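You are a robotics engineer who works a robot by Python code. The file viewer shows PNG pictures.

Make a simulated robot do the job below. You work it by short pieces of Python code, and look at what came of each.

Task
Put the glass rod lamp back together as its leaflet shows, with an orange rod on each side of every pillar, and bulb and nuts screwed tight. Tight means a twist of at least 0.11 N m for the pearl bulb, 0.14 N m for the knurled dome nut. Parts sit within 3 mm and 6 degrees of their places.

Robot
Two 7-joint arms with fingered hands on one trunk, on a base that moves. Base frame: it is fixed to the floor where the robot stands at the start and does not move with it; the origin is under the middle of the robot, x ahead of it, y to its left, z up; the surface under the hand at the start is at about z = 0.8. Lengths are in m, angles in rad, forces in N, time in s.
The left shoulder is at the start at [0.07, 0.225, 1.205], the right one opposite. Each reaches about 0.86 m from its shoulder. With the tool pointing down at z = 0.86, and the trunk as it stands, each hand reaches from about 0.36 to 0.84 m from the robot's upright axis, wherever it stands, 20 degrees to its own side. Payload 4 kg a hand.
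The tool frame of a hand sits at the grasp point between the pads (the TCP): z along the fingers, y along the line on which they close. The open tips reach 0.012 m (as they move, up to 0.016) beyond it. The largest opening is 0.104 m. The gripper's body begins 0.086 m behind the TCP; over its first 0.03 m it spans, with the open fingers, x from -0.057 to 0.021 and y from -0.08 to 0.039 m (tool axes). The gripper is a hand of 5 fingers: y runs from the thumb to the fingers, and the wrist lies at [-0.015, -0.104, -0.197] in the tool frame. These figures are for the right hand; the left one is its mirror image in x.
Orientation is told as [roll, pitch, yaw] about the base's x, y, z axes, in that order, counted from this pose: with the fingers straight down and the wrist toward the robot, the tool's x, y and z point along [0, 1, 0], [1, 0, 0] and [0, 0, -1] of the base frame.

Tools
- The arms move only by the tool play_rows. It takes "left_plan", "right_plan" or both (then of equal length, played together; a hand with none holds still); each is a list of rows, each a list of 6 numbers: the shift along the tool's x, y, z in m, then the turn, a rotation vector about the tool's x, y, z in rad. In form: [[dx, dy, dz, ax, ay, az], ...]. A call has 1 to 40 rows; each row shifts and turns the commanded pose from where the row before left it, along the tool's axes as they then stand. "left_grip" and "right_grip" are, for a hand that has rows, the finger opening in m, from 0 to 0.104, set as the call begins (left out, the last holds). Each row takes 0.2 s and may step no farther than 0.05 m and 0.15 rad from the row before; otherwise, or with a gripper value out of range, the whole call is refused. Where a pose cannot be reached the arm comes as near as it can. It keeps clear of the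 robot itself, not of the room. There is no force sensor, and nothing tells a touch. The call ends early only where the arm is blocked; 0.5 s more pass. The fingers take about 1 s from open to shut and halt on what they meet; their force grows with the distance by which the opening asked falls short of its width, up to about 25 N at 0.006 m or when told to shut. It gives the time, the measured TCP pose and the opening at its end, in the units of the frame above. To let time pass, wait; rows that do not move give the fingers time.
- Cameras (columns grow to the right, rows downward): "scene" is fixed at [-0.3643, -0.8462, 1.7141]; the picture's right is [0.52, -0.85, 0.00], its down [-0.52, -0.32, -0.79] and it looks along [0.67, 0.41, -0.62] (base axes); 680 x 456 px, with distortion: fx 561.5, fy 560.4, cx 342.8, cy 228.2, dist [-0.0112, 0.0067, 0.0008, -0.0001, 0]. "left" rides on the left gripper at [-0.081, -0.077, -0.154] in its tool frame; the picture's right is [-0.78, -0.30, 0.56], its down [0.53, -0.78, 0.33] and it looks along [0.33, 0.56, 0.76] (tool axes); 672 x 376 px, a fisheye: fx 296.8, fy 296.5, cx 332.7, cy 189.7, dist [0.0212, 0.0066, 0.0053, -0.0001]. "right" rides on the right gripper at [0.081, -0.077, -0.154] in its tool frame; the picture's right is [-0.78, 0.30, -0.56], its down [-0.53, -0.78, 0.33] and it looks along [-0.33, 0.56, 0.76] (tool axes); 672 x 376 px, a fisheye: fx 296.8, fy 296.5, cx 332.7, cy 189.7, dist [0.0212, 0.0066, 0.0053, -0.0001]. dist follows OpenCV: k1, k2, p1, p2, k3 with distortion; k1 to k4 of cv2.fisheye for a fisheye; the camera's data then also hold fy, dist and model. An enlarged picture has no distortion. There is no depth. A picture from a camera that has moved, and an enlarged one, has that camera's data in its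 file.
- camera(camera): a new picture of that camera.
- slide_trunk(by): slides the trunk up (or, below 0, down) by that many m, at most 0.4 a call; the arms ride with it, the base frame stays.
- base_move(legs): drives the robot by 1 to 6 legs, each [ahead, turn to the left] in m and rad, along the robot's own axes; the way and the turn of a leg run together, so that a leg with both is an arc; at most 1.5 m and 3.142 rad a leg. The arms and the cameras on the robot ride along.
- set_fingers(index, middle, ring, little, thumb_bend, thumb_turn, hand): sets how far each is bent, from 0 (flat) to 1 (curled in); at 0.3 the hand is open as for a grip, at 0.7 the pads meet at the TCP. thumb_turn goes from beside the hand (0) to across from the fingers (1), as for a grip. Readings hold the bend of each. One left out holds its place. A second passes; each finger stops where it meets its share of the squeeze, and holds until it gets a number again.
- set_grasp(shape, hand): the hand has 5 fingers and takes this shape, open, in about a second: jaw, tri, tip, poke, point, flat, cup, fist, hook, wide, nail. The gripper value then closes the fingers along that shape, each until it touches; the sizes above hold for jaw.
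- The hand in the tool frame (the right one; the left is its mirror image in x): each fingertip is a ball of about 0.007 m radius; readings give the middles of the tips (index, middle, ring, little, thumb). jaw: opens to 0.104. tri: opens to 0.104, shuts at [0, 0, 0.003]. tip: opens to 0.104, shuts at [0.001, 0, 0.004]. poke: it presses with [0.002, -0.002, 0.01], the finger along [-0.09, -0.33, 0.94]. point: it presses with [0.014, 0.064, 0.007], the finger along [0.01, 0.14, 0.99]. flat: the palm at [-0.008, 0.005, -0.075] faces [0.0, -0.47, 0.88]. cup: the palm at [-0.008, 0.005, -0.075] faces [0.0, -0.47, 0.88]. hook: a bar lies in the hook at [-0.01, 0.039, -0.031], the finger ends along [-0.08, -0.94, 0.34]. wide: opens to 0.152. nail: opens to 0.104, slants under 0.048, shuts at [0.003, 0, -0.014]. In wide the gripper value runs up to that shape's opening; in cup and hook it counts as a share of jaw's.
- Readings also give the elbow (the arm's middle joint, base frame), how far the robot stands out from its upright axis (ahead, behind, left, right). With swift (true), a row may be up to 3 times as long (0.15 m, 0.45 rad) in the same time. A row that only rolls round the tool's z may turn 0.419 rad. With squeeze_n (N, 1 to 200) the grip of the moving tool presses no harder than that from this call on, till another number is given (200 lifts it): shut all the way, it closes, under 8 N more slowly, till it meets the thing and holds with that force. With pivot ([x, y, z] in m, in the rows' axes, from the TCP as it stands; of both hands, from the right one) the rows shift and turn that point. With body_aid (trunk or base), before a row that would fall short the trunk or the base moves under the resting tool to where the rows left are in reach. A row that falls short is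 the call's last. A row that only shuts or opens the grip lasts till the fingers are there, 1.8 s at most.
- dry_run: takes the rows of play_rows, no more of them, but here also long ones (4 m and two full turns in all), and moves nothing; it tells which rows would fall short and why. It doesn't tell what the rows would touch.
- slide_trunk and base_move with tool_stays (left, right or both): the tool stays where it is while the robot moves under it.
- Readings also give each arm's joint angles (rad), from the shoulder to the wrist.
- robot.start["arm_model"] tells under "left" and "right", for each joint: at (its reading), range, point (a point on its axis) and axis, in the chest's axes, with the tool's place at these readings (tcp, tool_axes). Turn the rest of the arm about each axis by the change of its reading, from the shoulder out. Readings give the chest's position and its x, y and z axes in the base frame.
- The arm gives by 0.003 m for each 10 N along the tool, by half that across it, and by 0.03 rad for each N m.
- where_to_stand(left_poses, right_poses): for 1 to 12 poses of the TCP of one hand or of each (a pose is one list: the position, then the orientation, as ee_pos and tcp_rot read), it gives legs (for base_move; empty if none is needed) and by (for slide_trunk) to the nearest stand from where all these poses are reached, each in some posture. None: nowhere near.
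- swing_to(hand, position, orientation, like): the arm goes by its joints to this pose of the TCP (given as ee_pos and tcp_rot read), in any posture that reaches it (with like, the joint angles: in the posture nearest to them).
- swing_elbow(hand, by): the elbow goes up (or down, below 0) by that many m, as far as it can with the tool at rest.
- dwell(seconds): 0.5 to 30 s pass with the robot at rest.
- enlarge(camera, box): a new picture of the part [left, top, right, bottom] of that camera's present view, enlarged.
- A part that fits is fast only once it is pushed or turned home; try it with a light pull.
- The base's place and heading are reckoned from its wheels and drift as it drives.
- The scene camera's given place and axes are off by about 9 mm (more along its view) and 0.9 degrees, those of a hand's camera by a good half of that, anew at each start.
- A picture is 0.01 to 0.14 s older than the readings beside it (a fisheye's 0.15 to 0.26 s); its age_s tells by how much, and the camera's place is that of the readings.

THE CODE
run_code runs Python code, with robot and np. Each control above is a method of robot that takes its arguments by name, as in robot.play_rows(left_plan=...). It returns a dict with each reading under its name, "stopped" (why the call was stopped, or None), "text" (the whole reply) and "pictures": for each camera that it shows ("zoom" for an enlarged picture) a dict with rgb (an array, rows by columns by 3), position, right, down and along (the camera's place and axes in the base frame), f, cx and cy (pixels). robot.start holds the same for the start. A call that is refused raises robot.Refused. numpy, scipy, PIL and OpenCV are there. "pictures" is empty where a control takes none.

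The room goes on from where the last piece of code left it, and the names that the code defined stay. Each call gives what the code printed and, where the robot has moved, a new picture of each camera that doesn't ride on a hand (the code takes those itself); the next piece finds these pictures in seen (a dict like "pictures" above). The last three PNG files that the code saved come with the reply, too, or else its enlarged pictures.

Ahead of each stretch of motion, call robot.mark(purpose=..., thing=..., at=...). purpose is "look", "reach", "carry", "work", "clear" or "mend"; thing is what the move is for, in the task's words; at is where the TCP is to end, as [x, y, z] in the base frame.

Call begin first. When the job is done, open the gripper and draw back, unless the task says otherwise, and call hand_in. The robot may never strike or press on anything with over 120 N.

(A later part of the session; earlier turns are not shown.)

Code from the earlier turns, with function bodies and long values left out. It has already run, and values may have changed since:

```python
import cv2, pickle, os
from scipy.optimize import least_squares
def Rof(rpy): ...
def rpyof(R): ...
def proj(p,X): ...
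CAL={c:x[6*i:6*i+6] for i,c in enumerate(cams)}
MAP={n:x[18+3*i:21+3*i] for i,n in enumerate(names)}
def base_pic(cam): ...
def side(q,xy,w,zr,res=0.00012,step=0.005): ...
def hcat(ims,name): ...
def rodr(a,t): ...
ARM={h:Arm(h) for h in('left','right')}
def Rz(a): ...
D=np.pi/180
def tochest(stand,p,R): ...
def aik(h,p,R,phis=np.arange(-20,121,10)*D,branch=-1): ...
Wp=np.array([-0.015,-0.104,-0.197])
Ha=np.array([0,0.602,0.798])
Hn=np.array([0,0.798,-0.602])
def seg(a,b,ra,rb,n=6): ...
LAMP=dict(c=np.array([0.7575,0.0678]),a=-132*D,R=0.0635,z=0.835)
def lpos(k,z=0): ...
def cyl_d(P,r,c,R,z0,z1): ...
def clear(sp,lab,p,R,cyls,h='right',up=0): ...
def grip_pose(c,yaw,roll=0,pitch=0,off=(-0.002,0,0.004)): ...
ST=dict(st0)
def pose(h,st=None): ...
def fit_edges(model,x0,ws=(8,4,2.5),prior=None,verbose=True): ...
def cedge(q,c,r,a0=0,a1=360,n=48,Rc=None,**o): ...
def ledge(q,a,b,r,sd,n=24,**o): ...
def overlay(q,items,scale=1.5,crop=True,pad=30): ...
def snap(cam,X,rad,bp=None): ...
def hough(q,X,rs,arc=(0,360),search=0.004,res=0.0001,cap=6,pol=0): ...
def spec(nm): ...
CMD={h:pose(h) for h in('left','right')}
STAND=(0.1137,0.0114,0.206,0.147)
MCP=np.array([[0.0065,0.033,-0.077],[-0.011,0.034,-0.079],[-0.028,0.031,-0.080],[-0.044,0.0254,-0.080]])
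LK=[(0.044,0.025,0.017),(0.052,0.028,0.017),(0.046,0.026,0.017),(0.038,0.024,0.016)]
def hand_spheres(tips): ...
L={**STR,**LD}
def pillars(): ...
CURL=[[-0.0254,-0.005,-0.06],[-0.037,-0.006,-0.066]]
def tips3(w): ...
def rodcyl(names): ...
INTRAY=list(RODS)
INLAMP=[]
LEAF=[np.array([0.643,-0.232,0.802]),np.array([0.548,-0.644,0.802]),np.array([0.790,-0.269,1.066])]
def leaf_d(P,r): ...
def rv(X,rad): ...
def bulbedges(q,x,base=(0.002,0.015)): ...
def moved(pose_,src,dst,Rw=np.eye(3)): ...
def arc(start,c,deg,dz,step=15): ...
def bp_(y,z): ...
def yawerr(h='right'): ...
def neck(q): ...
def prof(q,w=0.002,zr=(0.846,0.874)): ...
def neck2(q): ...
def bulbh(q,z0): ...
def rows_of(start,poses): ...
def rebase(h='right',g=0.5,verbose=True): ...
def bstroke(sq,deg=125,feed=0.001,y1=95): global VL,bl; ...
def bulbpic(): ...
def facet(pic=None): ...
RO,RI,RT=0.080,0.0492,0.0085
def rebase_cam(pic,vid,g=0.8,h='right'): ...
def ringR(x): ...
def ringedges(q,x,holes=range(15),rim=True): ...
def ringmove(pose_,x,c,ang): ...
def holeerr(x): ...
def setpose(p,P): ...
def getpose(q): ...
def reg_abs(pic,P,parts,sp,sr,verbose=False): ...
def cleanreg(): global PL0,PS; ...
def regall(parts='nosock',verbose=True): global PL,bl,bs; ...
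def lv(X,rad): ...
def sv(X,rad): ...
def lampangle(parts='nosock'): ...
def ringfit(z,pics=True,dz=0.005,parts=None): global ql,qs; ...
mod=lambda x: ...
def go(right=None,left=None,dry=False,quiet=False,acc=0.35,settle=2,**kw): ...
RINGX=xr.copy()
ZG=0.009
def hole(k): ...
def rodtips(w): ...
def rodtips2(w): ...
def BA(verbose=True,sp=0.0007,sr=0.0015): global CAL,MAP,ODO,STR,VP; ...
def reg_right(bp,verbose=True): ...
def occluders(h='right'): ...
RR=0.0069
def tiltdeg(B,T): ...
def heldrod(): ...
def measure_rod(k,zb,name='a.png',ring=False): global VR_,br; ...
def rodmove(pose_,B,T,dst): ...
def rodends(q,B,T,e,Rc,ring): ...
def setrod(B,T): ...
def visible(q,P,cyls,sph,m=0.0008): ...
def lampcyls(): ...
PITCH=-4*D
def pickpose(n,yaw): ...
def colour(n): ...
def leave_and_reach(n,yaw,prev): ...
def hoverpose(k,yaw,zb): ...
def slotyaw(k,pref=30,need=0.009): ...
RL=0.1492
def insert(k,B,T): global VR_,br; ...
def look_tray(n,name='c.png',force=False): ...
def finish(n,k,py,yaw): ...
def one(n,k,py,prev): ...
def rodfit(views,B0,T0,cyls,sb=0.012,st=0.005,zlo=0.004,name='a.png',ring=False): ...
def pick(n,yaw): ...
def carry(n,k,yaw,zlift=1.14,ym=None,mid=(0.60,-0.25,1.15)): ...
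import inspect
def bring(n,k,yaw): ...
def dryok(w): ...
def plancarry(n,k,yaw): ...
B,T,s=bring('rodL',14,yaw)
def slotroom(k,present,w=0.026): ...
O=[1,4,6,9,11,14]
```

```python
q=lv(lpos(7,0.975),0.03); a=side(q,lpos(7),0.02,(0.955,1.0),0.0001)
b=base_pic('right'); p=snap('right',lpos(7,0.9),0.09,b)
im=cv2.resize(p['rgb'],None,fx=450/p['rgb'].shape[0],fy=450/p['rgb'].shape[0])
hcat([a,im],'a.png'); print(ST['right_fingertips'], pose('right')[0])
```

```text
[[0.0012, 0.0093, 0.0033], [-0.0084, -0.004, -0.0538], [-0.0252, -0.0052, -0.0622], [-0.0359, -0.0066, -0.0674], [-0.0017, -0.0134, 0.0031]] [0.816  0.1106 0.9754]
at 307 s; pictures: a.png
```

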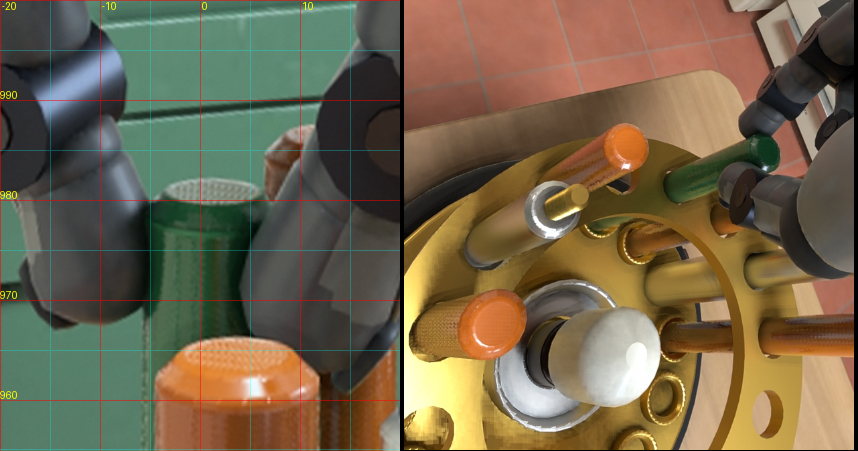

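```python
def one(n,k,py,prev,pref=30,need=0.009):
    yaw,c=slotyaw(k,pref,need); print('==',n,'slot',k,'yaw',yaw,'room',c)
    leave_and_reach(n,py,prev); look_tray(n); finish(n,k,py,yaw)
one('rodE',8,45,'green rod',need=0.011); print(ST['clock'])
```

```text
== rodE slot 8 yaw 48 room 11.2
23 rows; wrist 0.328 0.565 clear mm 3.9 f0 row 0 leaflet 0.124 other hand 0.17
seen [('rodD', [-0.2, -1.1]), ('rodE', [-0.5, -1.1]), ('rodH', [-0.5, -1.4]), ('lidh1', [-1.0, -1.1]), ('lidh2', [-0.8, -0.9]), ('lidh3', [-0.9, -1.1]), ('knob', [-0.8, -1.0])]
true-cmd [ 1.1 -0.2  0.9] [ 3.2  0.2 -2.6]
grip 0.0085 [0.0016, 0.0096, 0.0041] [0.0003, -0.0141, 0.0034]
carry via 5 (0.6, -0.25, 1.15)
29 rows; wrist 0.275 0.554 clear mm 12.1 held row 28 leaflet 0.127 other hand 0.158
held 0.0 [0.0015, 0.0031, 0.0038] [-0.0003, -0.0045, 0.0028] t 322.5 q [ 1.04  0.23 -0.91  1.18  0.81 -1.08  0.07]
scores [0.33 0.33 0.32 0.32 0.31] [ 0.0005  0.0005 -0.0013 -0.0053  0.0077  0.0041]
rod bottom off hole mm [-4.  -2.5  5.7] tilt [1.45 0.18] score 0.15 [(4.4, 2.2, 0.81, 0.22), (-12.0, -5.0, 0.0, 0.0), (2.8, 2.8, 0.9, 0.25)]
tilt in yawed frame [ 1.1  -0.96] top off [-0.3 -2. ]
Traceback (most recent call last):
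  File "code121", line 4, in <module>
    one('rodE',8,45,'green rod',need=0.011); print(ST['clock'])
    ~~~^^^^^^^^^^^^^^^^^^^^^^^^^^^^^^^^^^^^
  File "code121", line 3, in one
    leave_and_reach(n,py,prev); look_tray(n); finish(n,k,py,yaw)
                                              ~~~~~~^^^^^^^^^^^^
  File "code104", line 4, in finish
    assert s>0.33 and np.abs(tiltdeg(B,T)).max()<4 and np.linalg.norm((B-hole(k))[:2])<0.009 and 0.001<B[2]-RINGX[2]<0.010,'check the hover'
           ^^^^^^^^^^^^^^^^^^^^^^^^^^^^^^^^^^^^^^^^^^^^^^^^^^^^^^^^^^^^^^^^^^^^^^^^^^^^^^^^^^^^^^^^^^^^^^^^^^^^^^^^^^^^^^^
AssertionError: check the hover
at 322 s; pictures: scene, c.png, a.png
```

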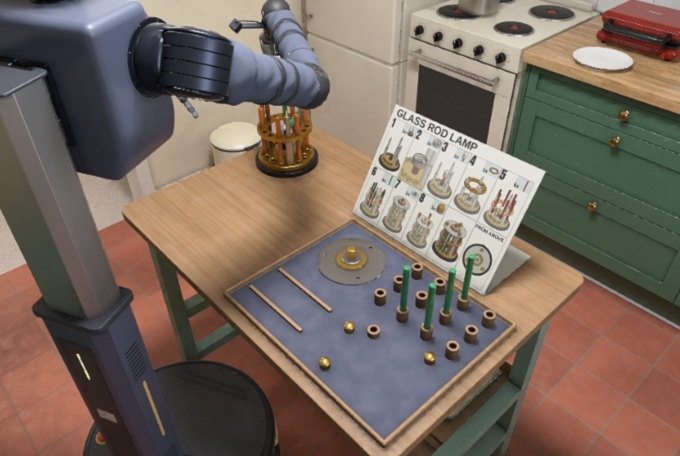

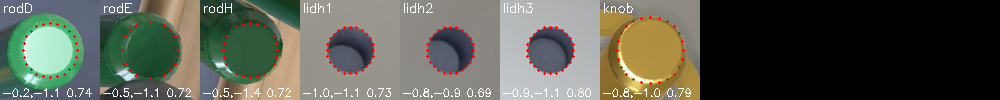

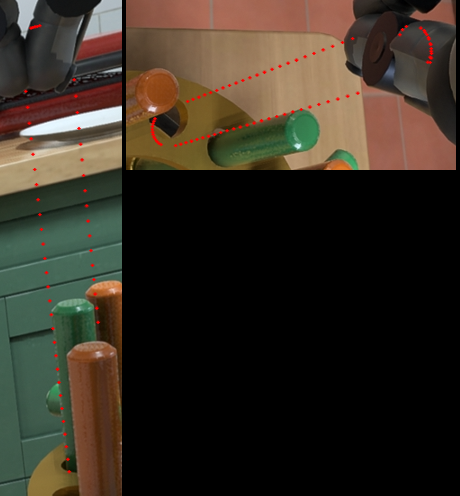

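```python
from PIL import Image
M=np.r_[L['c'][:2] if 'c' in L else LAMP['c'][:2],0.90]
bs=base_pic('scene'); bl=base_pic('left'); br=base_pic('right')
ps=snap('scene',M,0.17,bs); pl=snap('left',M,0.17,bl)
Image.fromarray(ps['rgb']).save('a.png'); Image.fromarray(pl['rgb']).save('b.png'); Image.fromarray(cv2.resize(br['rgb'],None,fx=1.6,fy=1.6,interpolation=cv2.INTER_CUBIC)).save('c.png')
print(ps['rgb'].shape,pl['rgb'].shape)
```

```text
(455, 680, 3) (672, 672, 3)
at 322 s; pictures: a.png, b.png, c.png
```

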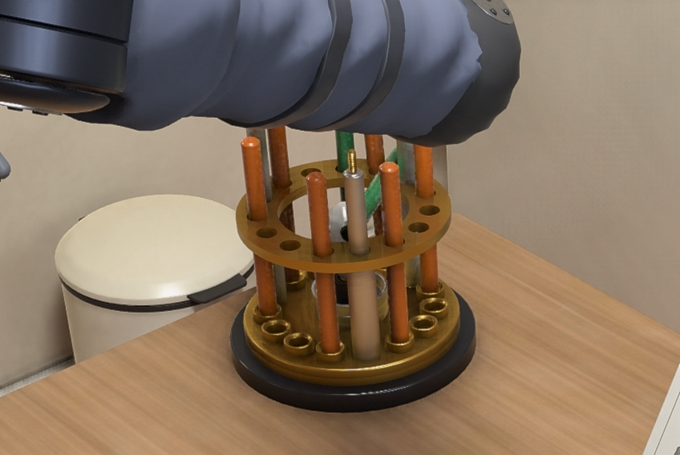

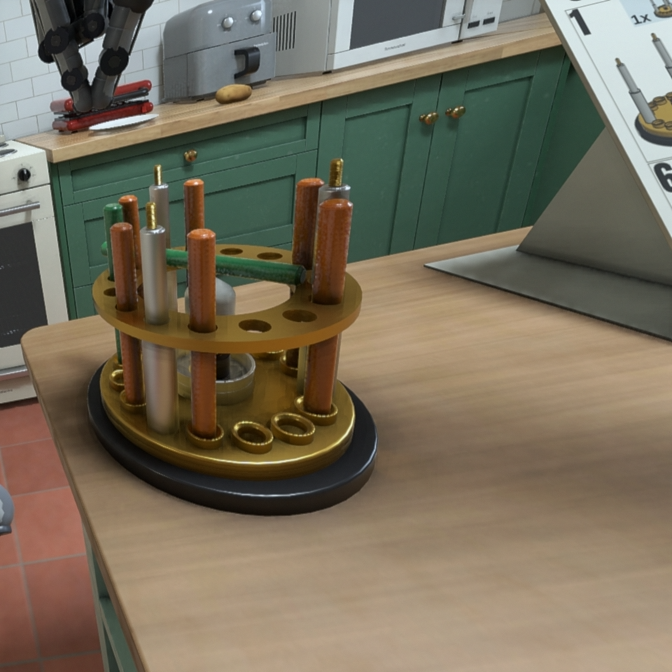

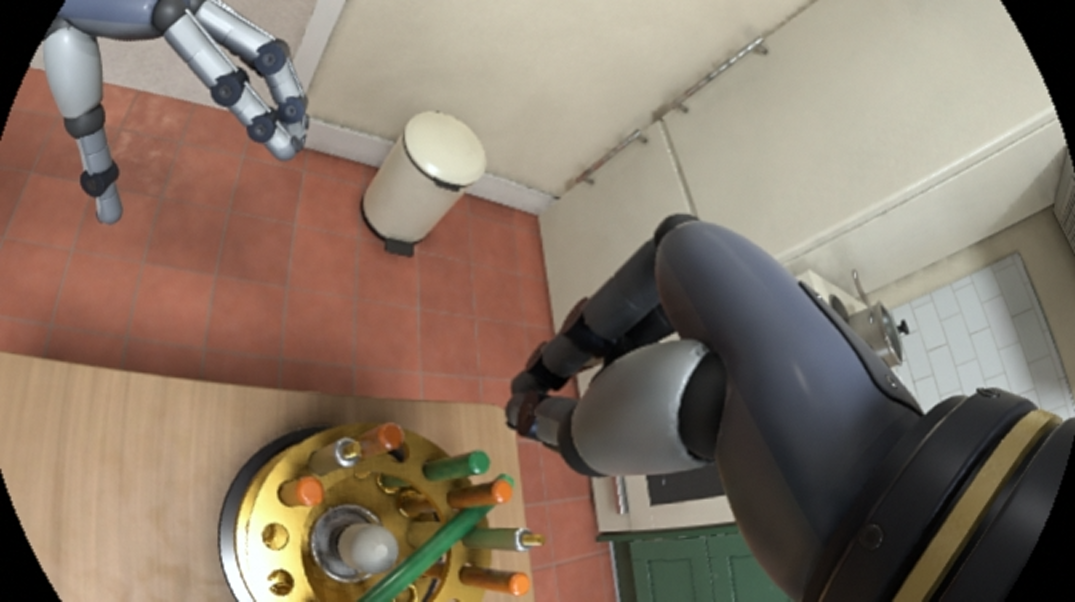

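```python
print(L, RINGX, ZG, RR)
regall(verbose=True); br=base_pic('right'); VR_,w=reg_right(br)
Mr=np.array([0.78,0.055,0.925])
ql=lv(Mr,0.09); qs=sv(Mr,0.09); qr=rv(Mr,0.09)
for q,nm in((ql,'a'),(qs,'b'),(qr,'c')):
    im=q['rgb']; Image.fromarray(cv2.resize(im,None,fx=1.5,fy=1.5,interpolation=cv2.INTER_CUBIC)).save(nm+'.png'); print(im.shape)
```

```text
{'lx': np.float64(0.7647391340546648), 'ly': np.float64(0.0726582467667962), 'la': np.float64(-2.3201866642268323), 'R': np.float64(0.06420435088613058), 'zs': np.float64(0.8379458820832504), 'zsh': np.float64(0.9099530303310337), 'ztop': np.float64(0.9813308030246993), 'rx': np.float64(0.2972496376349983), 'ry': np.float64(-0.27958464986808196), 'ra': np.float64(0.574091859217069), 'rz': np.float64(0.822253913674073), 'dx': np.float64(0.47590629798227463), 'dy': np.float64(-0.33221124793626117), 'da': np.float64(1.8292159909978807), 'dz': np.float64(0.810148976796316), 'zrod': np.float64(0.9560191159302824), 'znut': np.float64(0.8266733935617484), 'zst': np.float64(0.9984097082054331), 'rfoot': np.float64(0.09495063561400524), 'zfoot0': np.float64(0.799940444859056), 'zfoot1': np.float64(0.8161309470324858), 'rpl': np.float64(0.08294308135046892), 'zpl': np.float64(0.8305871022653978), 'rsoc': np.float64(0.012745488418993214), 'zsoc': np.float64(0.8611718140064769), 'r1': np.float64(0.010464593057174369), 'r2': np.float64(0.006948331829890394), 'r3': np.float64(0.0024727958800768025)} [ 0.7651  0.0717  0.9184 -0.0016 -0.0001  0.1961] 0.009 0.0069
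left cam moved [-0.1  0.4  0.1 -0.   0.1  0.1]
scores [0.34 0.33 0.32 0.31 0.29] [ 0.0001 -0.0001 -0.0014 -0.0023  0.0086 -0.0057]
(672, 672, 3)
(455, 680, 3)
(672, 672, 3)
at 322 s; pictures: a.png, b.png, c.png
```

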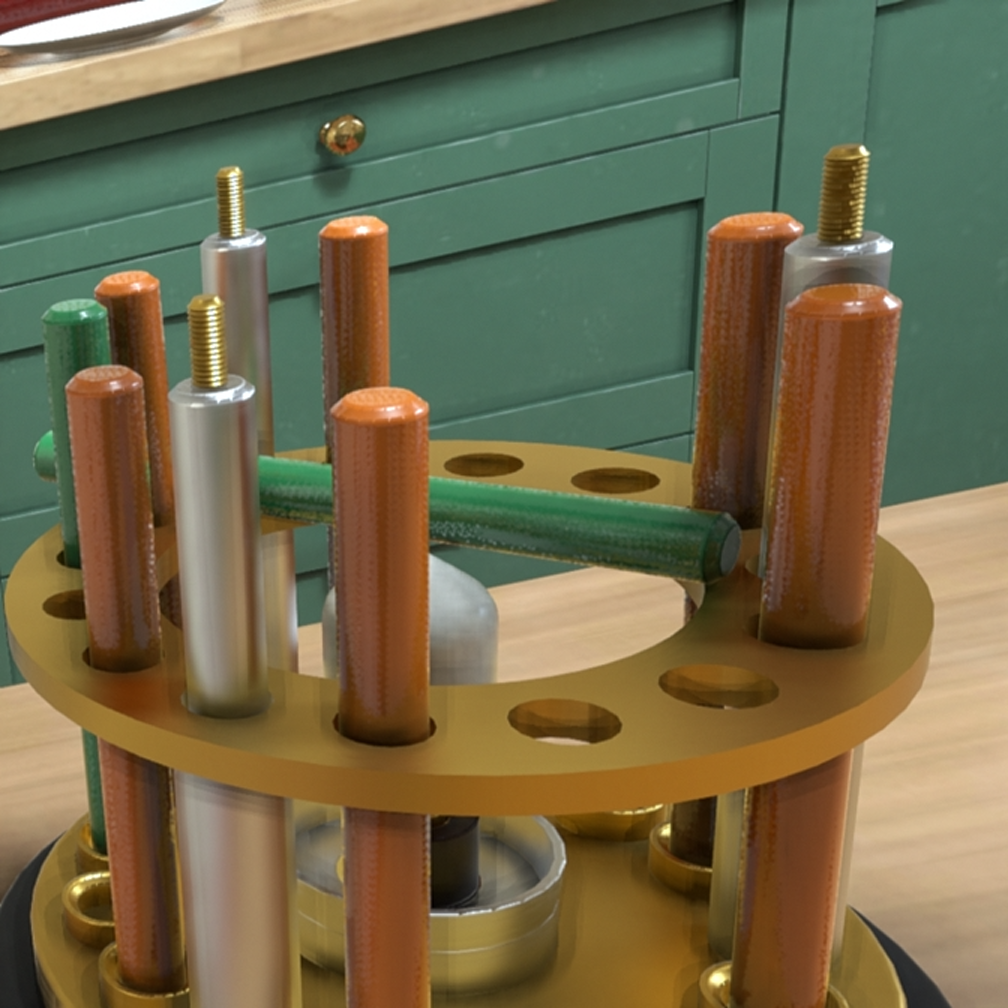

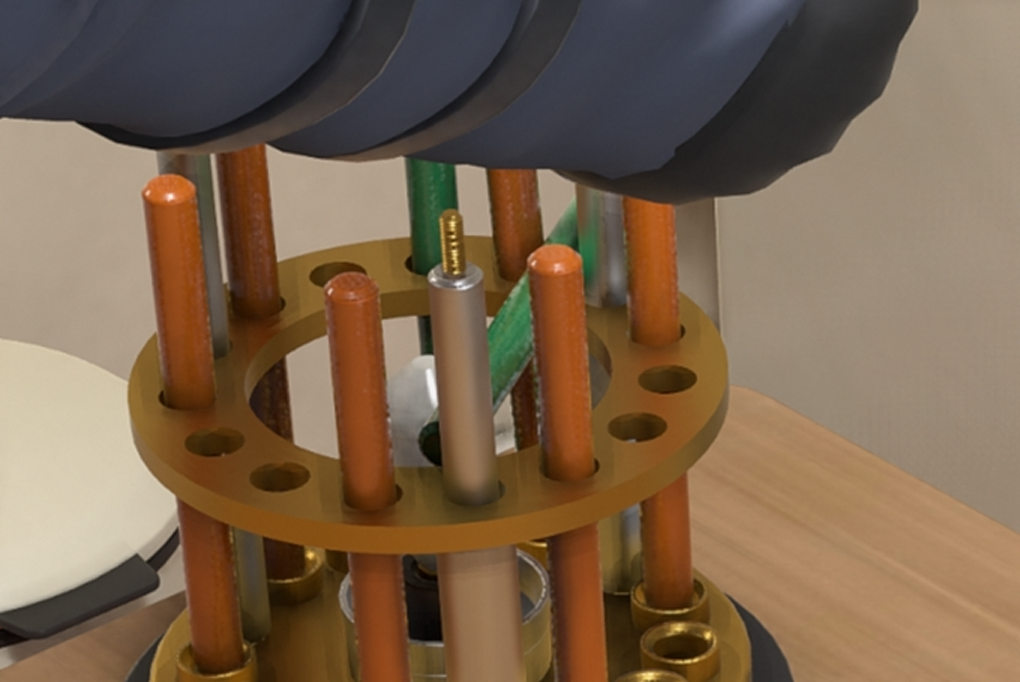

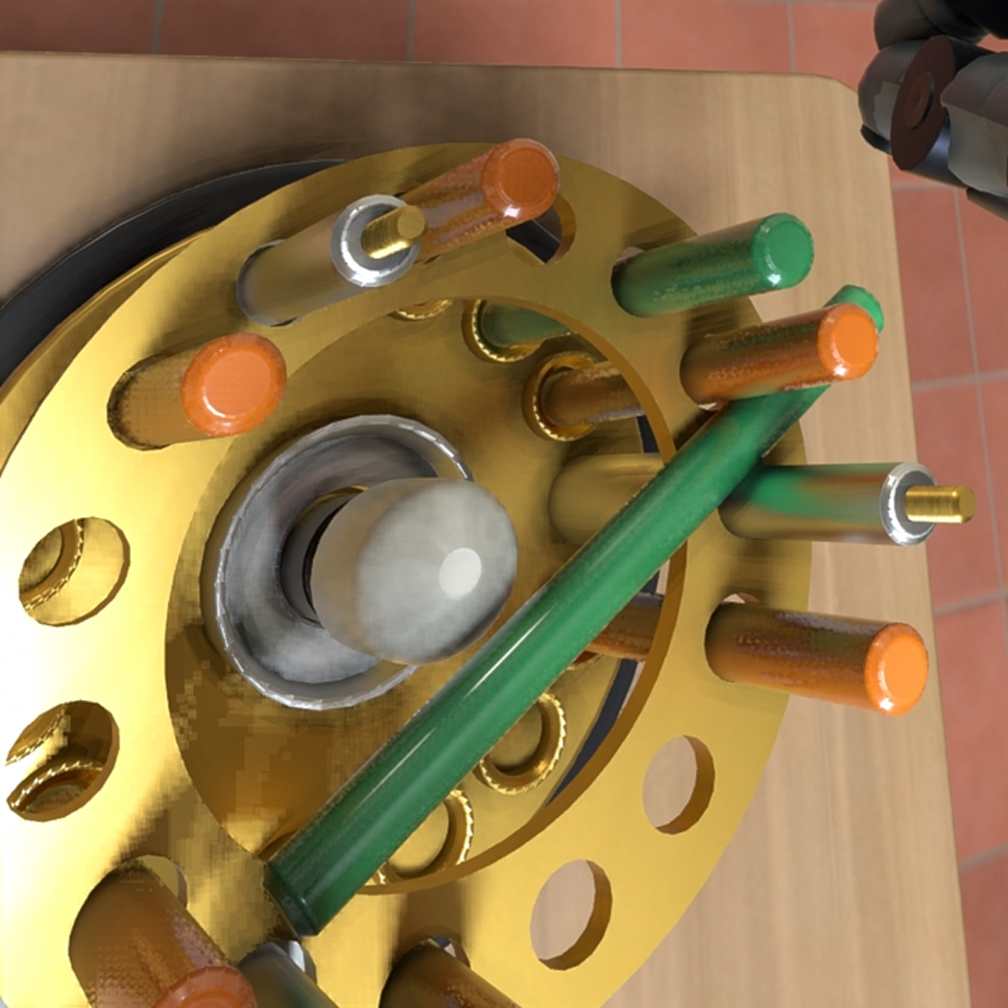

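```python
def tri_(obs):
    def f(X): return np.concatenate([proj(q,X[None])[0]-np.array(uv) for q,uv in obs])
    s=least_squares(f,np.array([0.78,0.05,0.93]),x_scale=1e-3); return s.x,s.fun
A0,r1=tri_([(ql,np.array([729,549])/1.5),(qr,np.array([288,903])/1.5),(qs,np.array([437,446])/1.5)]); print(A0,r1)
B0,r2=tri_([(ql,np.array([42,455])/1.5),(qr,np.array([858,303])/1.5)]); print(B0,r2,np.linalg.norm(B0-A0))
def lyingfit(views,A0,B0,cyls,name='a.png'):
    hp,ap=occluders()
    def ends(x):
        A=x[:3]; e=np.array([np.cos(x[3]*10)*np.cos(x[4]*10),np.sin(x[3]*10)*np.cos(x[4]*10),np.sin(x[4]*10)]); return A,A+e*RL,e
    e=(B0-A0)/np.linalg.norm(B0-A0); x0=np.r_[A0,np.arctan2(e[1],e[0])/10,np.arcsin(e[2])/10]
    def raw(x):
        A,B,e=ends(x); u=np.cross([0,0,1.],e); u/=np.linalg.norm(u); Rc=np.array([u,np.cross(e,u),e]).T; o=[]
        for q in views:
            o+=[ledge(q,A+e*0.004,B-e*0.004,RR,sd,40) for sd in(1,-1)]
            if (q['position']-A)@e<0: o+=[cedge(q,A,0.0051,0,360,20,Rc=Rc)]
        return o
    masks=[visible(q,P,cyls,hp if q.get('cam')=='right' else np.r_[hp,ap],0.0015) for q,P,Pn,o in raw(x0)]
    mod=lambda x:[(q,P[m],Pn[m],o) for (q,P,Pn,o),m in zip(raw(x),masks) if m.sum()>=3]
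    x=fit_edges(mod,x0,(8,4,2),prior=lambda y:(y-x0)/0.003)
    hcat([overlay(q,mod(x),0.9 if q.get('cam')!='scene' else 1.4,pad=25) for q in views if any(m[0] is q for m in mod(x))],name)
    return ends(x)
FA,FB,Fe=lyingfit([ql,qr,qs],A0,B0,lampcyls()); print(FA,FB,Fe,np.degrees(np.arctan2(Fe[1],Fe[0])),np.degrees(np.arcsin(Fe[2])))
for k in (0,1,5,6,14):
    d=lpos(k)[:2]-FA[:2]; u=Fe[:2]/np.linalg.norm(Fe[:2]); print(k,np.round(d@u*1000,1),np.round((u[0]*d[1]-u[1]*d[0])*1000,1))
d=np.array(LAMP['c'])-FA[:2]; print('centre',d@u,u[0]*d[1]-u[1]*d[0])
```

```text
[0.7259 0.0383 0.9256] [-0.0473 -1.5613 -1.9282 -1.248   2.6153  0.651 ]
[0.8666 0.0865 0.925 ] [ 3.6749  0.9802  1.4725 -3.024 ] 0.14870381019649234
fit [0.7254 0.0376 0.9249 0.0326 0.0016] n 76 med px 0.37 inl 0.84
[0.7254 0.0376 0.9249] [0.8667 0.0853 0.9272] [0.9473 0.3201 0.0158] 18.670147854343604 0.903428310220588
0 -8.0 -9.9
1 9.3 -30.2
5 103.2 -13.0
6 112.2 12.1
14 -15.5 15.7
centre 0.04852336684658363 0.02062675883224315
at 322 s; pictures: a.png
```

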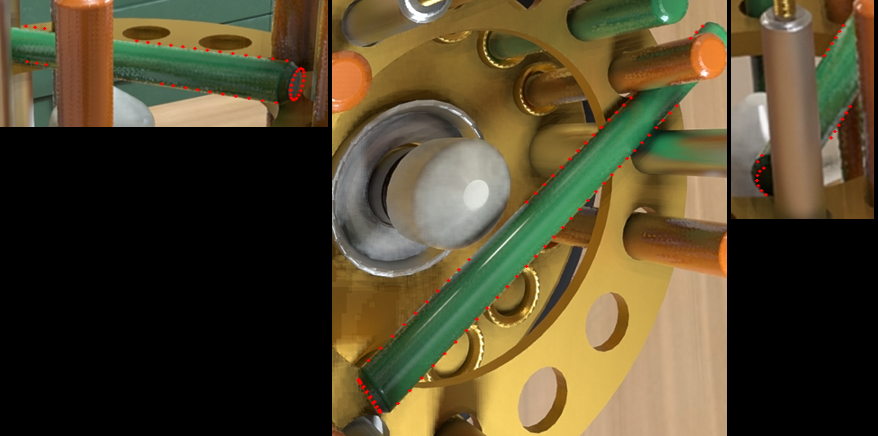

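```python
print(CURL,MCP)
print(ST['trunk travel left (down, up)'],ST['chest position'],ST['left_joint angles'],CMD['left'][0],rpyof(CMD['left'][1])/D)
for h in('left','right'): print(h,np.round(ARM[h].rng,2).tolist(),ARM[h].d4[[0,-1]])
print(CAL)
```

```text
[[-0.0254, -0.005, -0.06], [-0.037, -0.006, -0.066]] [[ 0.0065  0.033  -0.077 ]
 [-0.011   0.034  -0.079 ]
 [-0.028   0.031  -0.08  ]
 [-0.044   0.0254 -0.08  ]]
[-0.847, 0.093] [0.1162, 0.0126, 1.3517] [0.307, 0.538, -0.421, 1.424, 1.794, -0.459, -0.785] [0.6853 0.2904 0.9831] [-32.057  -35.365   -2.9919]
left [[-1.15, 2.97], [-0.4, 2.57], [-2.57, 2.57], [0.03, 2.51], [-2.86, 2.86], [-2.01, 2.01], [-3.0, 3.0]] [0.6412 0.2366]
right [[-1.15, 2.97], [-0.4, 2.57], [-2.57, 2.57], [0.03, 2.51], [-2.86, 2.86], [-2.01, 2.01], [-3.0, 3.0]] [0.6413 0.2367]
{'scene': array([-0.0046,  0.0024,  0.0025, -0.02  , -0.0107, -0.0049]), 'left': array([-0.0004,  0.0024,  0.0062,  0.0133, -0.0057,  0.0047]), 'right': array([-0.0003, -0.0014,  0.0023,  0.0063, -0.0046,  0.0005])}
at 322 s; pictures: none, as the robot has not moved
```

```python
Fu=np.r_[Fe[:2]/np.linalg.norm(Fe[:2]),0]; Fl=np.cross([0,0,1.],Fu); Faz=np.arctan2(Fu[1],Fu[0])
def lyingpose(s,yaw,roll,pitch,off=(0,-0.001,0.0025)):
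    # roll>0: wrist toward end A ; pitch>0: wrist toward +lateral (left)
    R=rodr(-Fl,roll*D)@rodr(-Fu,pitch*D)@Rof([0,0,yaw]); c=FA+Fe*s; return c-R@np.array(off),R
cyF=pillars()+[(lpos(k),0.007,0.83,0.981) for k in INLAMP]+[(np.r_[LAMP['c'],0],0.014,0.86,0.912),(np.r_[LAMP['c'],0],0.008,0.86,0.918)]
p,R=lyingpose(0.06,Faz-np.pi/2,20,10); print(R@[0,0,-1.],Fu,Fl)
out=[]
for h,yw in(('left',Faz-np.pi/2),('right',Faz+np.pi/2),('right',Faz-np.pi/2),('left',Faz+np.pi/2)):
    for s in(0.04,0.05,0.06,0.07,0.08):
        for roll in(0,6,12,18,25):
            for pitch in(-20,-10,0,10,20):
                p,R=lyingpose(s,yw,roll,pitch); cs=[]
                for w in(0.028,0.012):
                    sp,lab=hand_spheres(tips3(w)); cs.append(clear(sp,lab,p,R,cyF,h))
                c=min(cs)
                if c[0]<0.003: continue
                ms=[]
                for dz in(0.147,0.05,-0.05):
                    o=aik(h,*tochest((*STAND[:3],dz),p,R),branch=0); ms.append(round(max([a[0] for a in o]),2) if o else -1)
                if max(ms)>0: out.append((h,round(yw/D),s,roll,pitch,round(c[0]*1000,1),c[1],ms))
for o in out: print(o)
```

```text
[-0.3747  0.0567  0.9254] [0.9474 0.3201 0.    ] [-0.3201  0.9474  0.    ]
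('right', 109, 0.04, 12, -20, np.float64(4.6), 'f3', [np.float64(0.22), np.float64(0.77), np.float64(0.9)])
at 322 s; pictures: none, as the robot has not moved
```

```python
for h,yw in(('left',Faz-np.pi/2),('right',Faz+np.pi/2),('right',Faz-np.pi/2),('left',Faz+np.pi/2)):
    print(h,round(yw/D))
    for roll in(0,10,20,30):
      for pitch in(-20,-10,0,10,20):
        row=[]
        for s in(0.03,0.04,0.05,0.06,0.07,0.08):
            p,R=lyingpose(s,yw,roll,pitch); c=min(clear(*hand_spheres(tips3(w)),p,R,cyF,h) for w in(0.026,0.012))
            row.append(f'{c[0]*1000:4.0f}{c[1][:2]}')
        p,R=lyingpose(0.055,yw,roll,pitch); ms=[]
        for dz in(0.147,0.05,-0.05):
            o=aik(h,*tochest((*STAND[:3],dz),p,R),branch=0); ms.append(round(float(max([a[0] for a in o])),2) if o else -1)
        if max(ms)>0: print(' ',roll,pitch,' '.join(row),ms)
```

```text
left -71
  0 0   -4f0   -5f3   -6f2  -11f3  -10f1  -11f2 [-1, -1, 0.3]
  0 10   -4f0   -4th   -5f3  -14f3  -11f1  -13f1 [-1, 0.33, 0.43]
  0 20   -4f0   -6th   -7th   -6f3  -12f1  -13f1 [-1, 0.41, 0.52]
  10 -20   -4f0   -7f3  -12f3  -12f2  -10f1  -11f2 [-1, -1, 0.14]
  10 -10   -5f0   -5f3  -11f3  -12f2  -11f2  -12f1 [-1, 0.27, 0.32]
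  10 0  -10f0   -1f0   -4f3   -6f2  -10f3  -13f1 [0.19, 0.39, 0.44]
  10 10  -11f0   -4th   -4th   -6f3  -10f3  -14f1 [0.29, 0.48, 0.54]
  10 20  -10f0   -7th   -7th   -2th   -8f1  -14f1 [0.21, 0.53, 0.6]
  20 -20   -5f0    1f3   -9f3  -13f3  -13f2  -11f1 [0.08, 0.25, 0.29]
  20 -10   -7f0   -1f0   -6f3  -11f3  -12f2  -12f1 [0.27, 0.38, 0.42]
  20 0  -11f0  -10f0   -2f0   -3f3   -7f1  -14f1 [0.38, 0.48, 0.52]
  20 10  -13f0  -10f0   -3th   -1th   -6f1  -13f1 [0.44, 0.56, 0.61]
  20 20  -10f0   -8f0   -6th   -1th   -4f1  -13f1 [0.45, 0.6, 0.66]
  30 -20  -10th   -5th   -5th  -10f3  -13f3  -11f2 [0.22, 0.32, 0.36]
  30 -10   -9f0   -5pa   -5pa   -6f3   -9f2  -14f2 [0.36, 0.44, 0.48]
  30 0  -13f0  -12f0  -10f0   -4f0   -5f1  -13f1 [0.45, 0.54, 0.58]
  30 10  -14f0  -15pa  -10f0   -3f0   -3f1  -12f1 [0.51, 0.61, 0.66]
  30 20  -12f1  -10f0   -6th   -3th   -1th  -10f1 [0.52, 0.65, 0.71]
right 109
  0 -20    1th   -3f3   -4f3  -10f3   -9f2  -13th [-1, -1, 0.48]
  0 -10    1th    1f1   -3f3  -11f3  -14f3  -13th [-1, 0.29, 0.58]
  0 0   -1th   -1f1   -1f1   -3f3  -11f3  -13th [-1, 0.46, 0.64]
  0 10   -4f1   -5f1   -4f1   -6f3  -11f3  -12f2 [-1, 0.53, 0.63]
  0 20   -4f1   -8f1   -7f0   -7f3  -14f3  -12f2 [-1, 0.51, 0.56]
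  10 -20   -1th    3f3   -2f3   -2f3   -8f3  -11th [-1, 0.56, 0.79]
  10 -10   -3th    2th    1f0   -2f3   -8f3  -10th [0.26, 0.74, 0.86]
  10 0   -8th   -2th   -2f0   -2f0   -4f3  -10f3 [0.54, 0.78, 0.83]
  10 10   -9th   -3f1   -5f0   -5f0   -4f3   -9f3 [0.63, 0.75, 0.79]
  10 20   -6f1   -7f1   -9f0   -9f0  -10f3  -12f3 [0.59, 0.69, 0.72]
  20 -20   -6pa   -2pa    2f0    0f3   -1f3  -10th [0.34, 0.81, 0.96]
  20 -10   -6th   -4th   -1f0   -1f0    1f3   -8th [0.68, 0.9, 0.97]
  20 0  -12th  -11th   -4th   -3f0    1f0   -6th [0.79, 0.9, 0.94]
  20 10  -17th  -12th   -6f0   -6f0    0f0   -4f3 [0.77, 0.86, 0.9]
  20 20  -12th   -5f1  -10f0   -8f0   -3f3  -11f3 [0.72, 0.8, 0.83]
  30 -20   -9pa  -12pa   -8pa    0f0    1th   -8th [0.63, 0.96, 1.03]
  30 -10   -9th   -9pa   -9pa   -3th    1f0   -5th [0.87, 0.99, 1.04]
  30 0  -15th  -13th  -13th   -8th   -2th   -3th [0.89, 0.99, 1.02]
  30 10  -14th  -16th  -12th   -7f0   -0f0   -0th [0.87, 0.95, 0.99]
  30 20  -14th  -16th  -10f0   -7f0   -1f0   -4f3 [0.81, 0.89, 0.92]
right -71
  0 -20   -9f2  -11f2  -14f3   -7f3  -10f0  -13f0 [0.42, 0.52, 0.45]
  0 -10  -12f2  -14f2  -15f3   -8f3  -10f0  -14f0 [0.28, 0.41, 0.33]
  0 0  -13f3  -10f2   -7f3   -3f3  -10f0  -13f0 [-1, 0.31, 0.21]
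  0 10  -12f3  -10f3   -4th   -2th  -10f0  -14f0 [-1, 0.16, 0.12]
  0 20   -9f3   -8f3   -7th   -4th   -7f0   -8f0 [-1, -1, 0.07]
  10 -20   -9f2  -14f2  -10f3  -10f3  -10f0  -13f0 [0.58, 0.63, 0.59]
  10 -10  -11f2  -14f2  -11f3  -14f3   -9f0  -14f0 [0.47, 0.52, 0.43]
  10 0  -10f2  -14f3  -11f2   -8f3   -8f0  -13f0 [0.33, 0.41, 0.28]
  10 10  -12f1  -12f3  -10f3   -3pa   -6f0  -13f0 [0.09, 0.29, 0.15]
  10 20  -14f2   -9f3   -7th   -2th   -4f0   -7f0 [-1, 0.16, 0.05]
  20 -20   -9f2  -10f2  -10f2  -15f3   -9f0  -14f0 [0.65, 0.7, 0.59]
  20 -10  -12f2  -12f2  -13f2  -12f3  -12f3  -14f0 [0.54, 0.56, 0.49]
  20 0  -13f2   -9pa  -12pa  -13pa  -10pa  -13f0 [0.43, 0.45, 0.32]
  20 10  -13f2  -13f3  -13f3  -11f3   -8pa  -11f0 [0.28, 0.31, 0.17]
  20 20  -14f1  -12f2   -9f3   -5f3   -0f0   -7f0 [-1, 0.2, 0.05]
  30 -20   -8f2   -9f2  -13f2  -11f3   -8f3  -13f0 [0.61, 0.61, 0.63]
  30 -10   -9f2  -12f2  -14f2  -13pa  -14pa  -17pa [0.51, 0.55, 0.53]
  30 0  -12f0  -10f2  -14f3  -14pa  -14f2  -12f0 [0.44, 0.46, 0.34]
  30 10  -14f0  -13pa  -14pa  -13f3  -14f3  -13pa [0.34, 0.31, 0.18]
  30 20  -13f2  -14f2  -11f1  -13pa  -14pa   -7pa [0.13, 0.19, 0.06]
left 109
  20 20  -12f2  -14f3  -10f1   -8f1   -3f1   -1th [-1, 0.04, 0.11]
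  30 20  -15th  -14f3  -11f3   -8f1   -5pa   -2pa [-1, 0.13, 0.18]
at 322 s; pictures: none, as the robot has not moved
```

```python
print(Wp,Ha,Hn,LK)
a=side(ql,np.array(LAMP['c']),0.025,(0.88,0.94),0.00012)
ts=[a]
for k in (6,7,4,9):
    Xf,r,s=hough(qr,lpos(k,0.980),search=0.006,**spec('rodL')); print(k,np.round((Xf-lpos(k))[:2]*1000,1),round(s,2))
for k in (6,7,4,9,11,14,1): ts.append(side(ql,lpos(k),0.011,(0.94,1.0),0.00012))
hcat(ts,'a.png')
```

```text
[-0.015 -0.104 -0.197] [0.    0.602 0.798] [ 0.     0.798 -0.602] [(0.044, 0.025, 0.017), (0.052, 0.028, 0.017), (0.046, 0.026, 0.017), (0.038, 0.024, 0.016)]
6 [-1.3  2.9] 0.75
7 [ 1.  -1.5] 0.72
4 [ 0.2 -1. ] 0.8
9 [ 0.1 -0.5] 0.69
at 322 s; pictures: a.png
```

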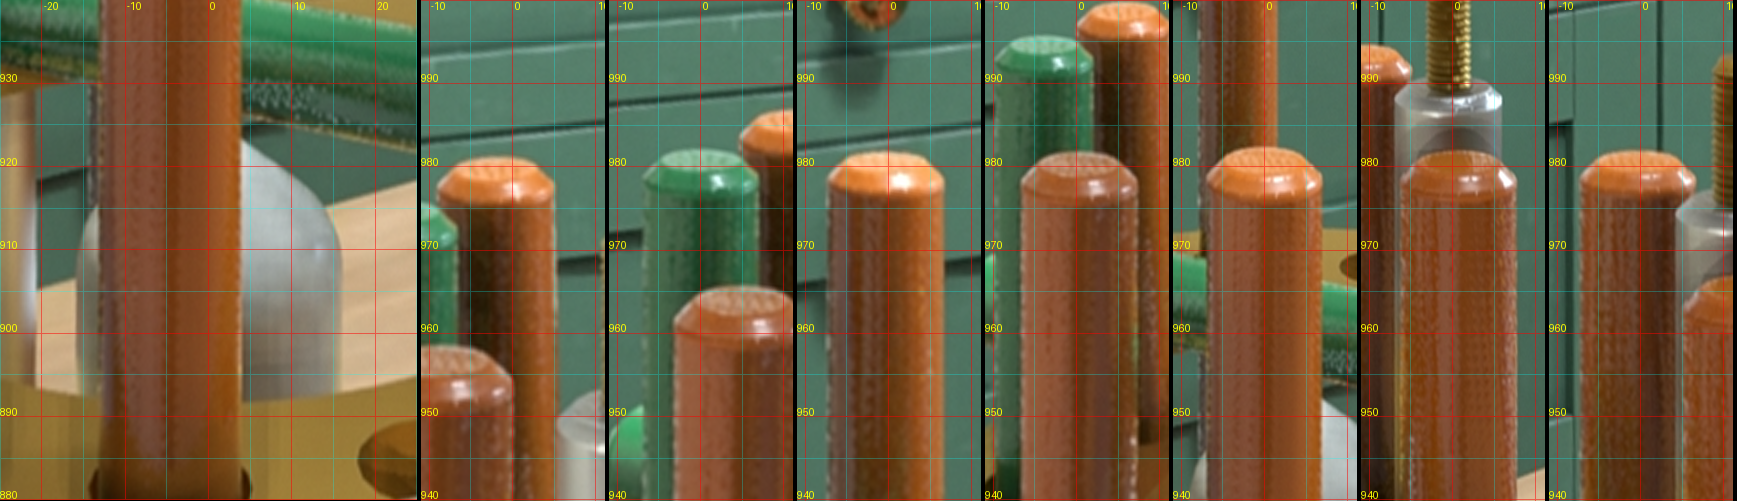

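```python
print(RI,RO,RT)
def lampdist(P,r,extra=()):
    d={}
    for k in(0,5,10): d['P%d'%k]=np.minimum(cyl_d(P,r,lpos(k),0.007,0.8,L['ztop']),cyl_d(P,r,lpos(k),0.003,0.8,L['zst']))
    for k in INLAMP: d['r%d'%k]=np.minimum(cyl_d(P,r,lpos(k),0.007,0.8,0.979),cyl_d(P,r,lpos(k),0.005,0.8,0.981))
    c=np.array(LAMP['c']); rho=np.hypot(P[:,0]-c[0],P[:,1]-c[1])
    d['bulb']=np.hypot(rho,np.maximum(P[:,2]-0.9075,0))-0.016-r
    dr=np.maximum(RI-rho,rho-RO); dz=np.maximum(P[:,2]-RINGX[2],RINGX[2]-RT-P[:,2]); d['ring']=np.where((dr>0)|(dz>0),np.hypot(dr.clip(0),dz.clip(0)),np.maximum(dr,dz))-r
    return d
HS={}
def hs3(w):
    if w not in HS: HS[w]=hand_spheres(tips3(w))
    return HS[w]
def gaps(p,R,ws=(0.024,0.010),h='right',hs=None):
    o={}
    for w in ws:
        sp,lab=(hs or hs3)(w); P=sp[:,:3]*([-1,1,1] if h=='left' else 1)@R.T+p
        for k,v in lampdist(P,sp[:,3]).items():
            i=v.argmin()
            if k not in o or v[i]<o[k][0]: o[k]=(v[i],lab[i])
    return sorted([(round(float(v[0])*1000,1),k,v[1]) for k,v in o.items()])
from scipy.optimize import minimize
def lp2(s,roll,pitch,dy,zo=0.0045): return lyingpose(s,Faz+np.pi/2+dy*D,roll,pitch,off=(0,-0.001,zo))
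for s in(0.025,0.03,0.035,0.04,0.05,0.06,0.065,0.07,0.075):
    best=[]
    for roll in range(-6,33,4):
        for pitch in range(-24,13,4):
            for dy in(-8,-4,0,4):
                g=gaps(*lp2(s,roll,pitch,dy)); best.append((min(a[0]+(1.5 if a[1] in('ring','bulb') else 0) for a in g),roll,pitch,dy,g[:4]))
    b=max(best,key=lambda a:a[0]); p,R=lp2(s,*b[1:4]); ms=[]
    for dz in(0.147,0.05,-0.05):
        o=aik('right',*tochest((*STAND[:3],dz),p,R),branch=0); ms.append(round(float(max([a[0] for a in o])),2) if o else -1)
    print(s,b,ms)
```

```text
0.0492 0.08 0.0085
0.025 (0.9, -6, 8, 4, [(-0.3, 'bulb', 'f1'), (0.9, 'r1', 'th'), (4.4, 'ring', 'th'), (12.4, 'r11', 'f1')]) [-1, 0.52, 0.58]
0.03 (2.6, -2, -8, 4, [(1.1, 'bulb', 'f1'), (1.6, 'ring', 'th'), (3.2, 'r1', 'th'), (13.5, 'r4', 'f3')]) [-1, 0.54, 0.66]
0.035 (3.1, 10, -12, 4, [(1.7, 'bulb', 'f1'), (2.7, 'ring', 'th'), (3.1, 'r1', 'th'), (10.0, 'P0', 'palm')]) [0.48, 0.84, 0.85]
0.04 (3.6, 14, -16, 4, [(2.1, 'ring', 'th'), (2.2, 'bulb', 'f1'), (6.2, 'r1', 'th'), (6.7, 'P0', 'palm')]) [0.45, 0.84, 0.9]
0.05 (3.1, 6, -16, 4, [(1.7, 'bulb', 'f0'), (2.5, 'ring', 'th'), (3.1, 'P5', 'f3'), (4.0, 'r4', 'f3')]) [-1, 0.49, 0.71]
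0.06 (1.7, 14, -20, 4, [(0.2, 'bulb', 'f0'), (0.5, 'ring', 'th'), (1.7, 'r4', 'f3'), (2.9, 'P5', 'f3')]) [-1, 0.56, 0.78]
0.065 (1.9, 18, -12, -8, [(0.4, 'bulb', 'f0'), (1.8, 'ring', 'th'), (2.9, 'r4', 'f3'), (3.1, 'P5', 'f3')]) [0.61, 0.9, 0.96]
0.07 (2.9, 22, -4, -8, [(1.4, 'bulb', 'f0'), (1.8, 'ring', 'th'), (5.3, 'P5', 'f3'), (5.5, 'r6', 'f3')]) [0.8, 0.92, 0.97]
0.075 (5.1, 26, 12, -8, [(3.9, 'bulb', 'f0'), (5.0, 'ring', 'th'), (5.1, 'r6', 'f3'), (5.8, 'r7', 'f3')]) [0.8, 0.89, 0.93]
at 322 s; pictures: none, as the robot has not moved
```

```python
print(np.round(LEAF,3))
for dy in(-4,0,4):
  for roll in(10,12,14): print(dy,roll,gaps(*lp2(0.04,roll,-16,dy))[:5])
PG,RG=lp2(0.04,13,-16,0)
At=RG.T@(FA-PG); Bt=RG.T@(FB-PG); print('rod in tool',At,Bt)
def upright(At,Bt,azi,bottom):
    e=(At-Bt)/np.linalg.norm(At-Bt); z=np.array([0,0,1.]); z=z-e*(e@z); z/=np.linalg.norm(z); Mt=np.array([e,z,np.cross(e,z)]).T
    f=np.array([np.cos(azi*D),np.sin(azi*D),0]); Mw=np.array([[0,0,1.],f,np.cross([0,0,1.],f)]).T; R=Mw@Mt.T
    return np.array(bottom)-R@Bt,R
def chest2world(v): return Rz(STAND[2])@v+[STAND[0],STAND[1],1.205+STAND[3]]
SH=np.array(ST['chest position'])+np.array(ST['chest axes']).T@ARM['right'].P[1]
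for k,azs in((3,range(50,131,10)),(2,range(70,141,10)),(12,range(-30,41,10)),(13,range(-40,31,10))):
    for a in azs:
        p,R=upright(At,Bt,a,lpos(k,0.8311)); g=gaps(p,R,ws=(0.026,0.010)); o=aik('right',*tochest(STAND,p,R),branch=0); wr=p+R@Wp
        sp,_=hs3(0.026); lf=leaf_d(sp[:,:3]@R.T+p,sp[:,3]).min()
        els=sorted(set((round(b[1]/D),round(float(leaf_d(np.array(seg(chest2world(b[3]),wr,0.058,0.045,14))[:,:3],0.055).min()),2)) for b in o if b[0]>0.1))
        print(k,a,g[:3],'wrist',np.round(wr,2),'leaf',round(lf,3),'ik',round(max([b[0] for b in o]),2) if o else -1,els[::3])
```

```text
[[ 0.643 -0.232  0.802]
 [ 0.548 -0.644  0.802]
 [ 0.79  -0.269  1.066]]
-4 10 [(1.3, 'ring', 'th'), (2.0, 'bulb', 'f1'), (4.4, 'r4', 'f3'), (5.3, 'r1', 'th'), (15.0, 'P0', 'palm')]
-4 12 [(1.3, 'ring', 'th'), (2.3, 'bulb', 'f1'), (4.3, 'r1', 'th'), (6.2, 'r4', 'f3'), (12.0, 'P0', 'palm')]
-4 14 [(1.2, 'ring', 'th'), (2.6, 'bulb', 'f1'), (3.4, 'r1', 'th'), (8.1, 'r4', 'f3'), (9.0, 'P0', 'palm')]
0 10 [(1.7, 'ring', 'th'), (1.9, 'bulb', 'f1'), (6.5, 'r4', 'f3'), (7.0, 'r1', 'th'), (13.8, 'P0', 'palm')]
0 12 [(1.7, 'ring', 'th'), (2.1, 'bulb', 'f1'), (5.8, 'r1', 'th'), (8.2, 'r4', 'f3'), (10.8, 'P0', 'palm')]
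0 14 [(1.7, 'ring', 'th'), (2.4, 'bulb', 'f1'), (4.8, 'r1', 'th'), (7.9, 'P0', 'palm'), (10.0, 'r4', 'f3')]
4 10 [(1.8, 'bulb', 'f1'), (2.1, 'ring', 'th'), (8.6, 'r1', 'th'), (8.9, 'r4', 'f3'), (12.6, 'P0', 'palm')]
4 12 [(2.0, 'bulb', 'f1'), (2.1, 'ring', 'th'), (7.4, 'r1', 'th'), (9.7, 'P0', 'palm'), (10.5, 'r4', 'f3')]
4 14 [(2.1, 'ring', 'th'), (2.2, 'bulb', 'f1'), (6.2, 'r1', 'th'), (6.7, 'P0', 'palm'), (12.2, 'r4', 'f3')]
rod in tool [ 0.0391  0.0013 -0.0036] [-0.1068 -0.0073  0.0265]
3 50 [(-13.9, 'r1', 'th'), (7.9, 'ring', 'f1'), (8.5, 'P0', 'th')] wrist [ 0.59 -0.07  0.96] leaf 0.164 ik 0.84 [(-20, 0.16), (10, 0.16), (40, 0.16), (70, 0.15), (100, 0.15)]
3 60 [(-6.9, 'r1', 'th'), (7.9, 'ring', 'f1'), (10.8, 'r4', 'f0')] wrist [ 0.61 -0.11  0.96] leaf 0.134 ik 0.93 [(-20, 0.12), (10, 0.12), (40, 0.12), (70, 0.12), (100, 0.12)]
3 70 [(-0.2, 'r1', 'th'), (7.9, 'ring', 'f1'), (8.6, 'r4', 'f0')] wrist [ 0.63 -0.14  0.96] leaf 0.098 ik 0.99 [(-20, 0.08), (10, 0.08), (40, 0.08), (70, 0.08), (100, 0.08)]
3 80 [(5.2, 'r1', 'th'), (6.2, 'r4', 'f0'), (7.9, 'ring', 'f1')] wrist [ 0.66 -0.16  0.96] leaf 0.063 ik 0.94 [(-20, 0.05), (10, 0.05), (40, 0.05), (70, 0.05), (100, 0.05)]
3 90 [(2.7, 'r4', 'f0'), (7.9, 'ring', 'f1'), (11.2, 'r1', 'th')] wrist [ 0.69 -0.19  0.96] leaf 0.032 ik 0.73 [(-20, 0.02), (10, 0.02), (40, 0.02), (70, 0.02), (100, 0.02)]
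3 100 [(-0.9, 'r4', 'f0'), (7.9, 'ring', 'f1'), (16.6, 'r1', 'th')] wrist [ 0.73 -0.2   0.96] leaf 0.011 ik 0.32 [(-20, -0.0), (10, -0.0), (40, -0.0), (70, -0.0), (100, -0.0)]
3 110 [(-4.2, 'r4', 'f0'), (7.0, 'ring', 'f1'), (20.2, 'r1', 'th')] wrist [ 0.77 -0.21  0.96] leaf 0.016 ik -1 []
3 120 [(-6.9, 'r4', 'f0'), (6.5, 'ring', 'f1'), (18.3, 'P5', 'f1')] wrist [ 0.81 -0.21  0.96] leaf 0.041 ik -1 []
3 130 [(-9.3, 'r4', 'f0'), (6.5, 'ring', 'f1'), (12.0, 'P5', 'f1')] wrist [ 0.85 -0.2   0.96] leaf 0.074 ik -1 []
2 70 [(-10.7, 'r1', 'th'), (7.9, 'ring', 'f1'), (13.7, 'P0', 'th')] wrist [ 0.61 -0.15  0.96] leaf 0.107 ik 1.04 [(-20, 0.09), (10, 0.09), (40, 0.09), (70, 0.09), (100, 0.09)]
2 80 [(-7.7, 'r1', 'th'), (7.6, 'ring', 'f1'), (18.2, 'P0', 'th')] wrist [ 0.64 -0.17  0.96] leaf 0.071 ik 1.04 [(-20, 0.06), (10, 0.06), (40, 0.06), (70, 0.06), (100, 0.06)]
2 90 [(-5.5, 'r1', 'th'), (6.7, 'ring', 'f1'), (21.1, 'r4', 'f0')] wrist [ 0.67 -0.19  0.96] leaf 0.037 ik 0.9 [(-20, 0.02), (10, 0.02), (40, 0.02), (70, 0.02), (100, 0.02)]
2 100 [(-3.0, 'r1', 'th'), (6.5, 'ring', 'f1'), (15.7, 'r4', 'f1')] wrist [ 0.71 -0.21  0.96] leaf 0.008 ik 0.64 [(-20, -0.01), (10, -0.01), (40, -0.01), (70, -0.01), (100, -0.01)]
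2 110 [(0.1, 'r1', 'th'), (6.5, 'ring', 'f1'), (9.6, 'r4', 'f1')] wrist [ 0.74 -0.22  0.96] leaf -0.002 ik -1 []
2 120 [(3.4, 'r1', 'th'), (4.3, 'r4', 'f1'), (6.5, 'ring', 'f1')] wrist [ 0.78 -0.22  0.96] leaf 0.018 ik -1 []
2 130 [(-1.1, 'r4', 'f1'), (6.5, 'ring', 'f1'), (6.7, 'r1', 'th')] wrist [ 0.82 -0.21  0.96] leaf 0.05 ik -1 []
2 140 [(-7.9, 'r4', 'f1'), (3.9, 'ring', 'f2'), (9.7, 'r1', 'th')] wrist [ 0.86 -0.2   0.96] leaf 0.086 ik -1 []
12 -30 [(-5.5, 'r11', 'th'), (6.7, 'ring', 'f1'), (21.1, 'r14', 'f0')] wrist [0.58 0.29 0.96] leaf 0.313 ik -1 []
12 -20 [(-3.0, 'r11', 'th'), (6.5, 'ring', 'f1'), (15.7, 'r14', 'f1')] wrist [0.55 0.26 0.96] leaf 0.305 ik -1 []
12 -10 [(0.1, 'r11', 'th'), (6.5, 'ring', 'f1'), (9.6, 'r14', 'f1')] wrist [0.53 0.24 0.96] leaf 0.297 ik -1 []
12 0 [(3.4, 'r11', 'th'), (4.3, 'r14', 'f1'), (6.5, 'ring', 'f1')] wrist [0.5  0.2  0.96] leaf 0.289 ik 0.14 [(50, 0.36), (80, 0.35)]
12 10 [(-1.1, 'r14', 'f1'), (6.5, 'ring', 'f1'), (6.7, 'r11', 'th')] wrist [0.49 0.17 0.96] leaf 0.284 ik 0.29 [(20, 0.36), (50, 0.33), (80, 0.31), (110, 0.32)]
12 20 [(-7.9, 'r14', 'f1'), (3.9, 'ring', 'f2'), (9.7, 'r11', 'th')] wrist [0.48 0.13 0.96] leaf 0.28 ik 0.43 [(10, 0.35), (40, 0.32), (70, 0.29), (100, 0.28)]
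12 30 [(-12.6, 'r14', 'f1'), (-2.2, 'ring', 'f2'), (8.3, 'P0', 'f1')] wrist [0.48 0.09 0.96] leaf 0.267 ik 0.55 [(0, 0.33), (30, 0.31), (60, 0.28), (90, 0.26), (120, 0.27)]
12 40 [(-14.6, 'r14', 'f0'), (-5.8, 'ring', 'f2'), (0.9, 'P0', 'f1')] wrist [0.49 0.05 0.96] leaf 0.255 ik 0.65 [(-10, 0.3), (20, 0.3), (50, 0.27), (80, 0.25), (110, 0.25)]
13 -40 [(5.2, 'r11', 'th'), (6.2, 'r14', 'f0'), (7.9, 'ring', 'f1')] wrist [0.61 0.28 0.96] leaf 0.293 ik -1 []
13 -30 [(2.7, 'r14', 'f0'), (7.9, 'ring', 'f1'), (11.2, 'r11', 'th')] wrist [0.58 0.26 0.96] leaf 0.288 ik -1 []
13 -20 [(-0.9, 'r14', 'f0'), (7.9, 'ring', 'f1'), (16.6, 'r11', 'th')] wrist [0.55 0.24 0.96] leaf 0.281 ik -1 []
13 -10 [(-4.2, 'r14', 'f0'), (7.0, 'ring', 'f1'), (20.2, 'r11', 'th')] wrist [0.52 0.21 0.96] leaf 0.272 ik 0.05 []
13 0 [(-6.9, 'r14', 'f0'), (6.5, 'ring', 'f1'), (18.3, 'P0', 'f1')] wrist [0.5  0.18 0.96] leaf 0.264 ik 0.22 [(20, 0.37), (50, 0.34), (80, 0.32)]
13 10 [(-9.3, 'r14', 'f0'), (6.5, 'ring', 'f1'), (12.0, 'P0', 'f1')] wrist [0.48 0.14 0.96] leaf 0.258 ik 0.36 [(10, 0.36), (40, 0.33), (70, 0.3), (100, 0.29)]
13 20 [(-13.6, 'r14', 'f1'), (6.3, 'P0', 'f1'), (6.5, 'ring', 'f1')] wrist [0.48 0.1  0.96] leaf 0.254 ik 0.48 [(0, 0.35), (30, 0.32), (60, 0.29), (90, 0.27), (120, 0.28)]
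13 30 [(-12.1, 'r14', 'f0'), (1.4, 'P0', 'f1'), (6.5, 'ring', 'f1')] wrist [0.47 0.06 0.96] leaf 0.242 ik 0.62 [(-10, 0.32), (20, 0.31), (50, 0.29), (80, 0.26), (110, 0.26)]
at 322 s; pictures: none, as the robot has not moved
```

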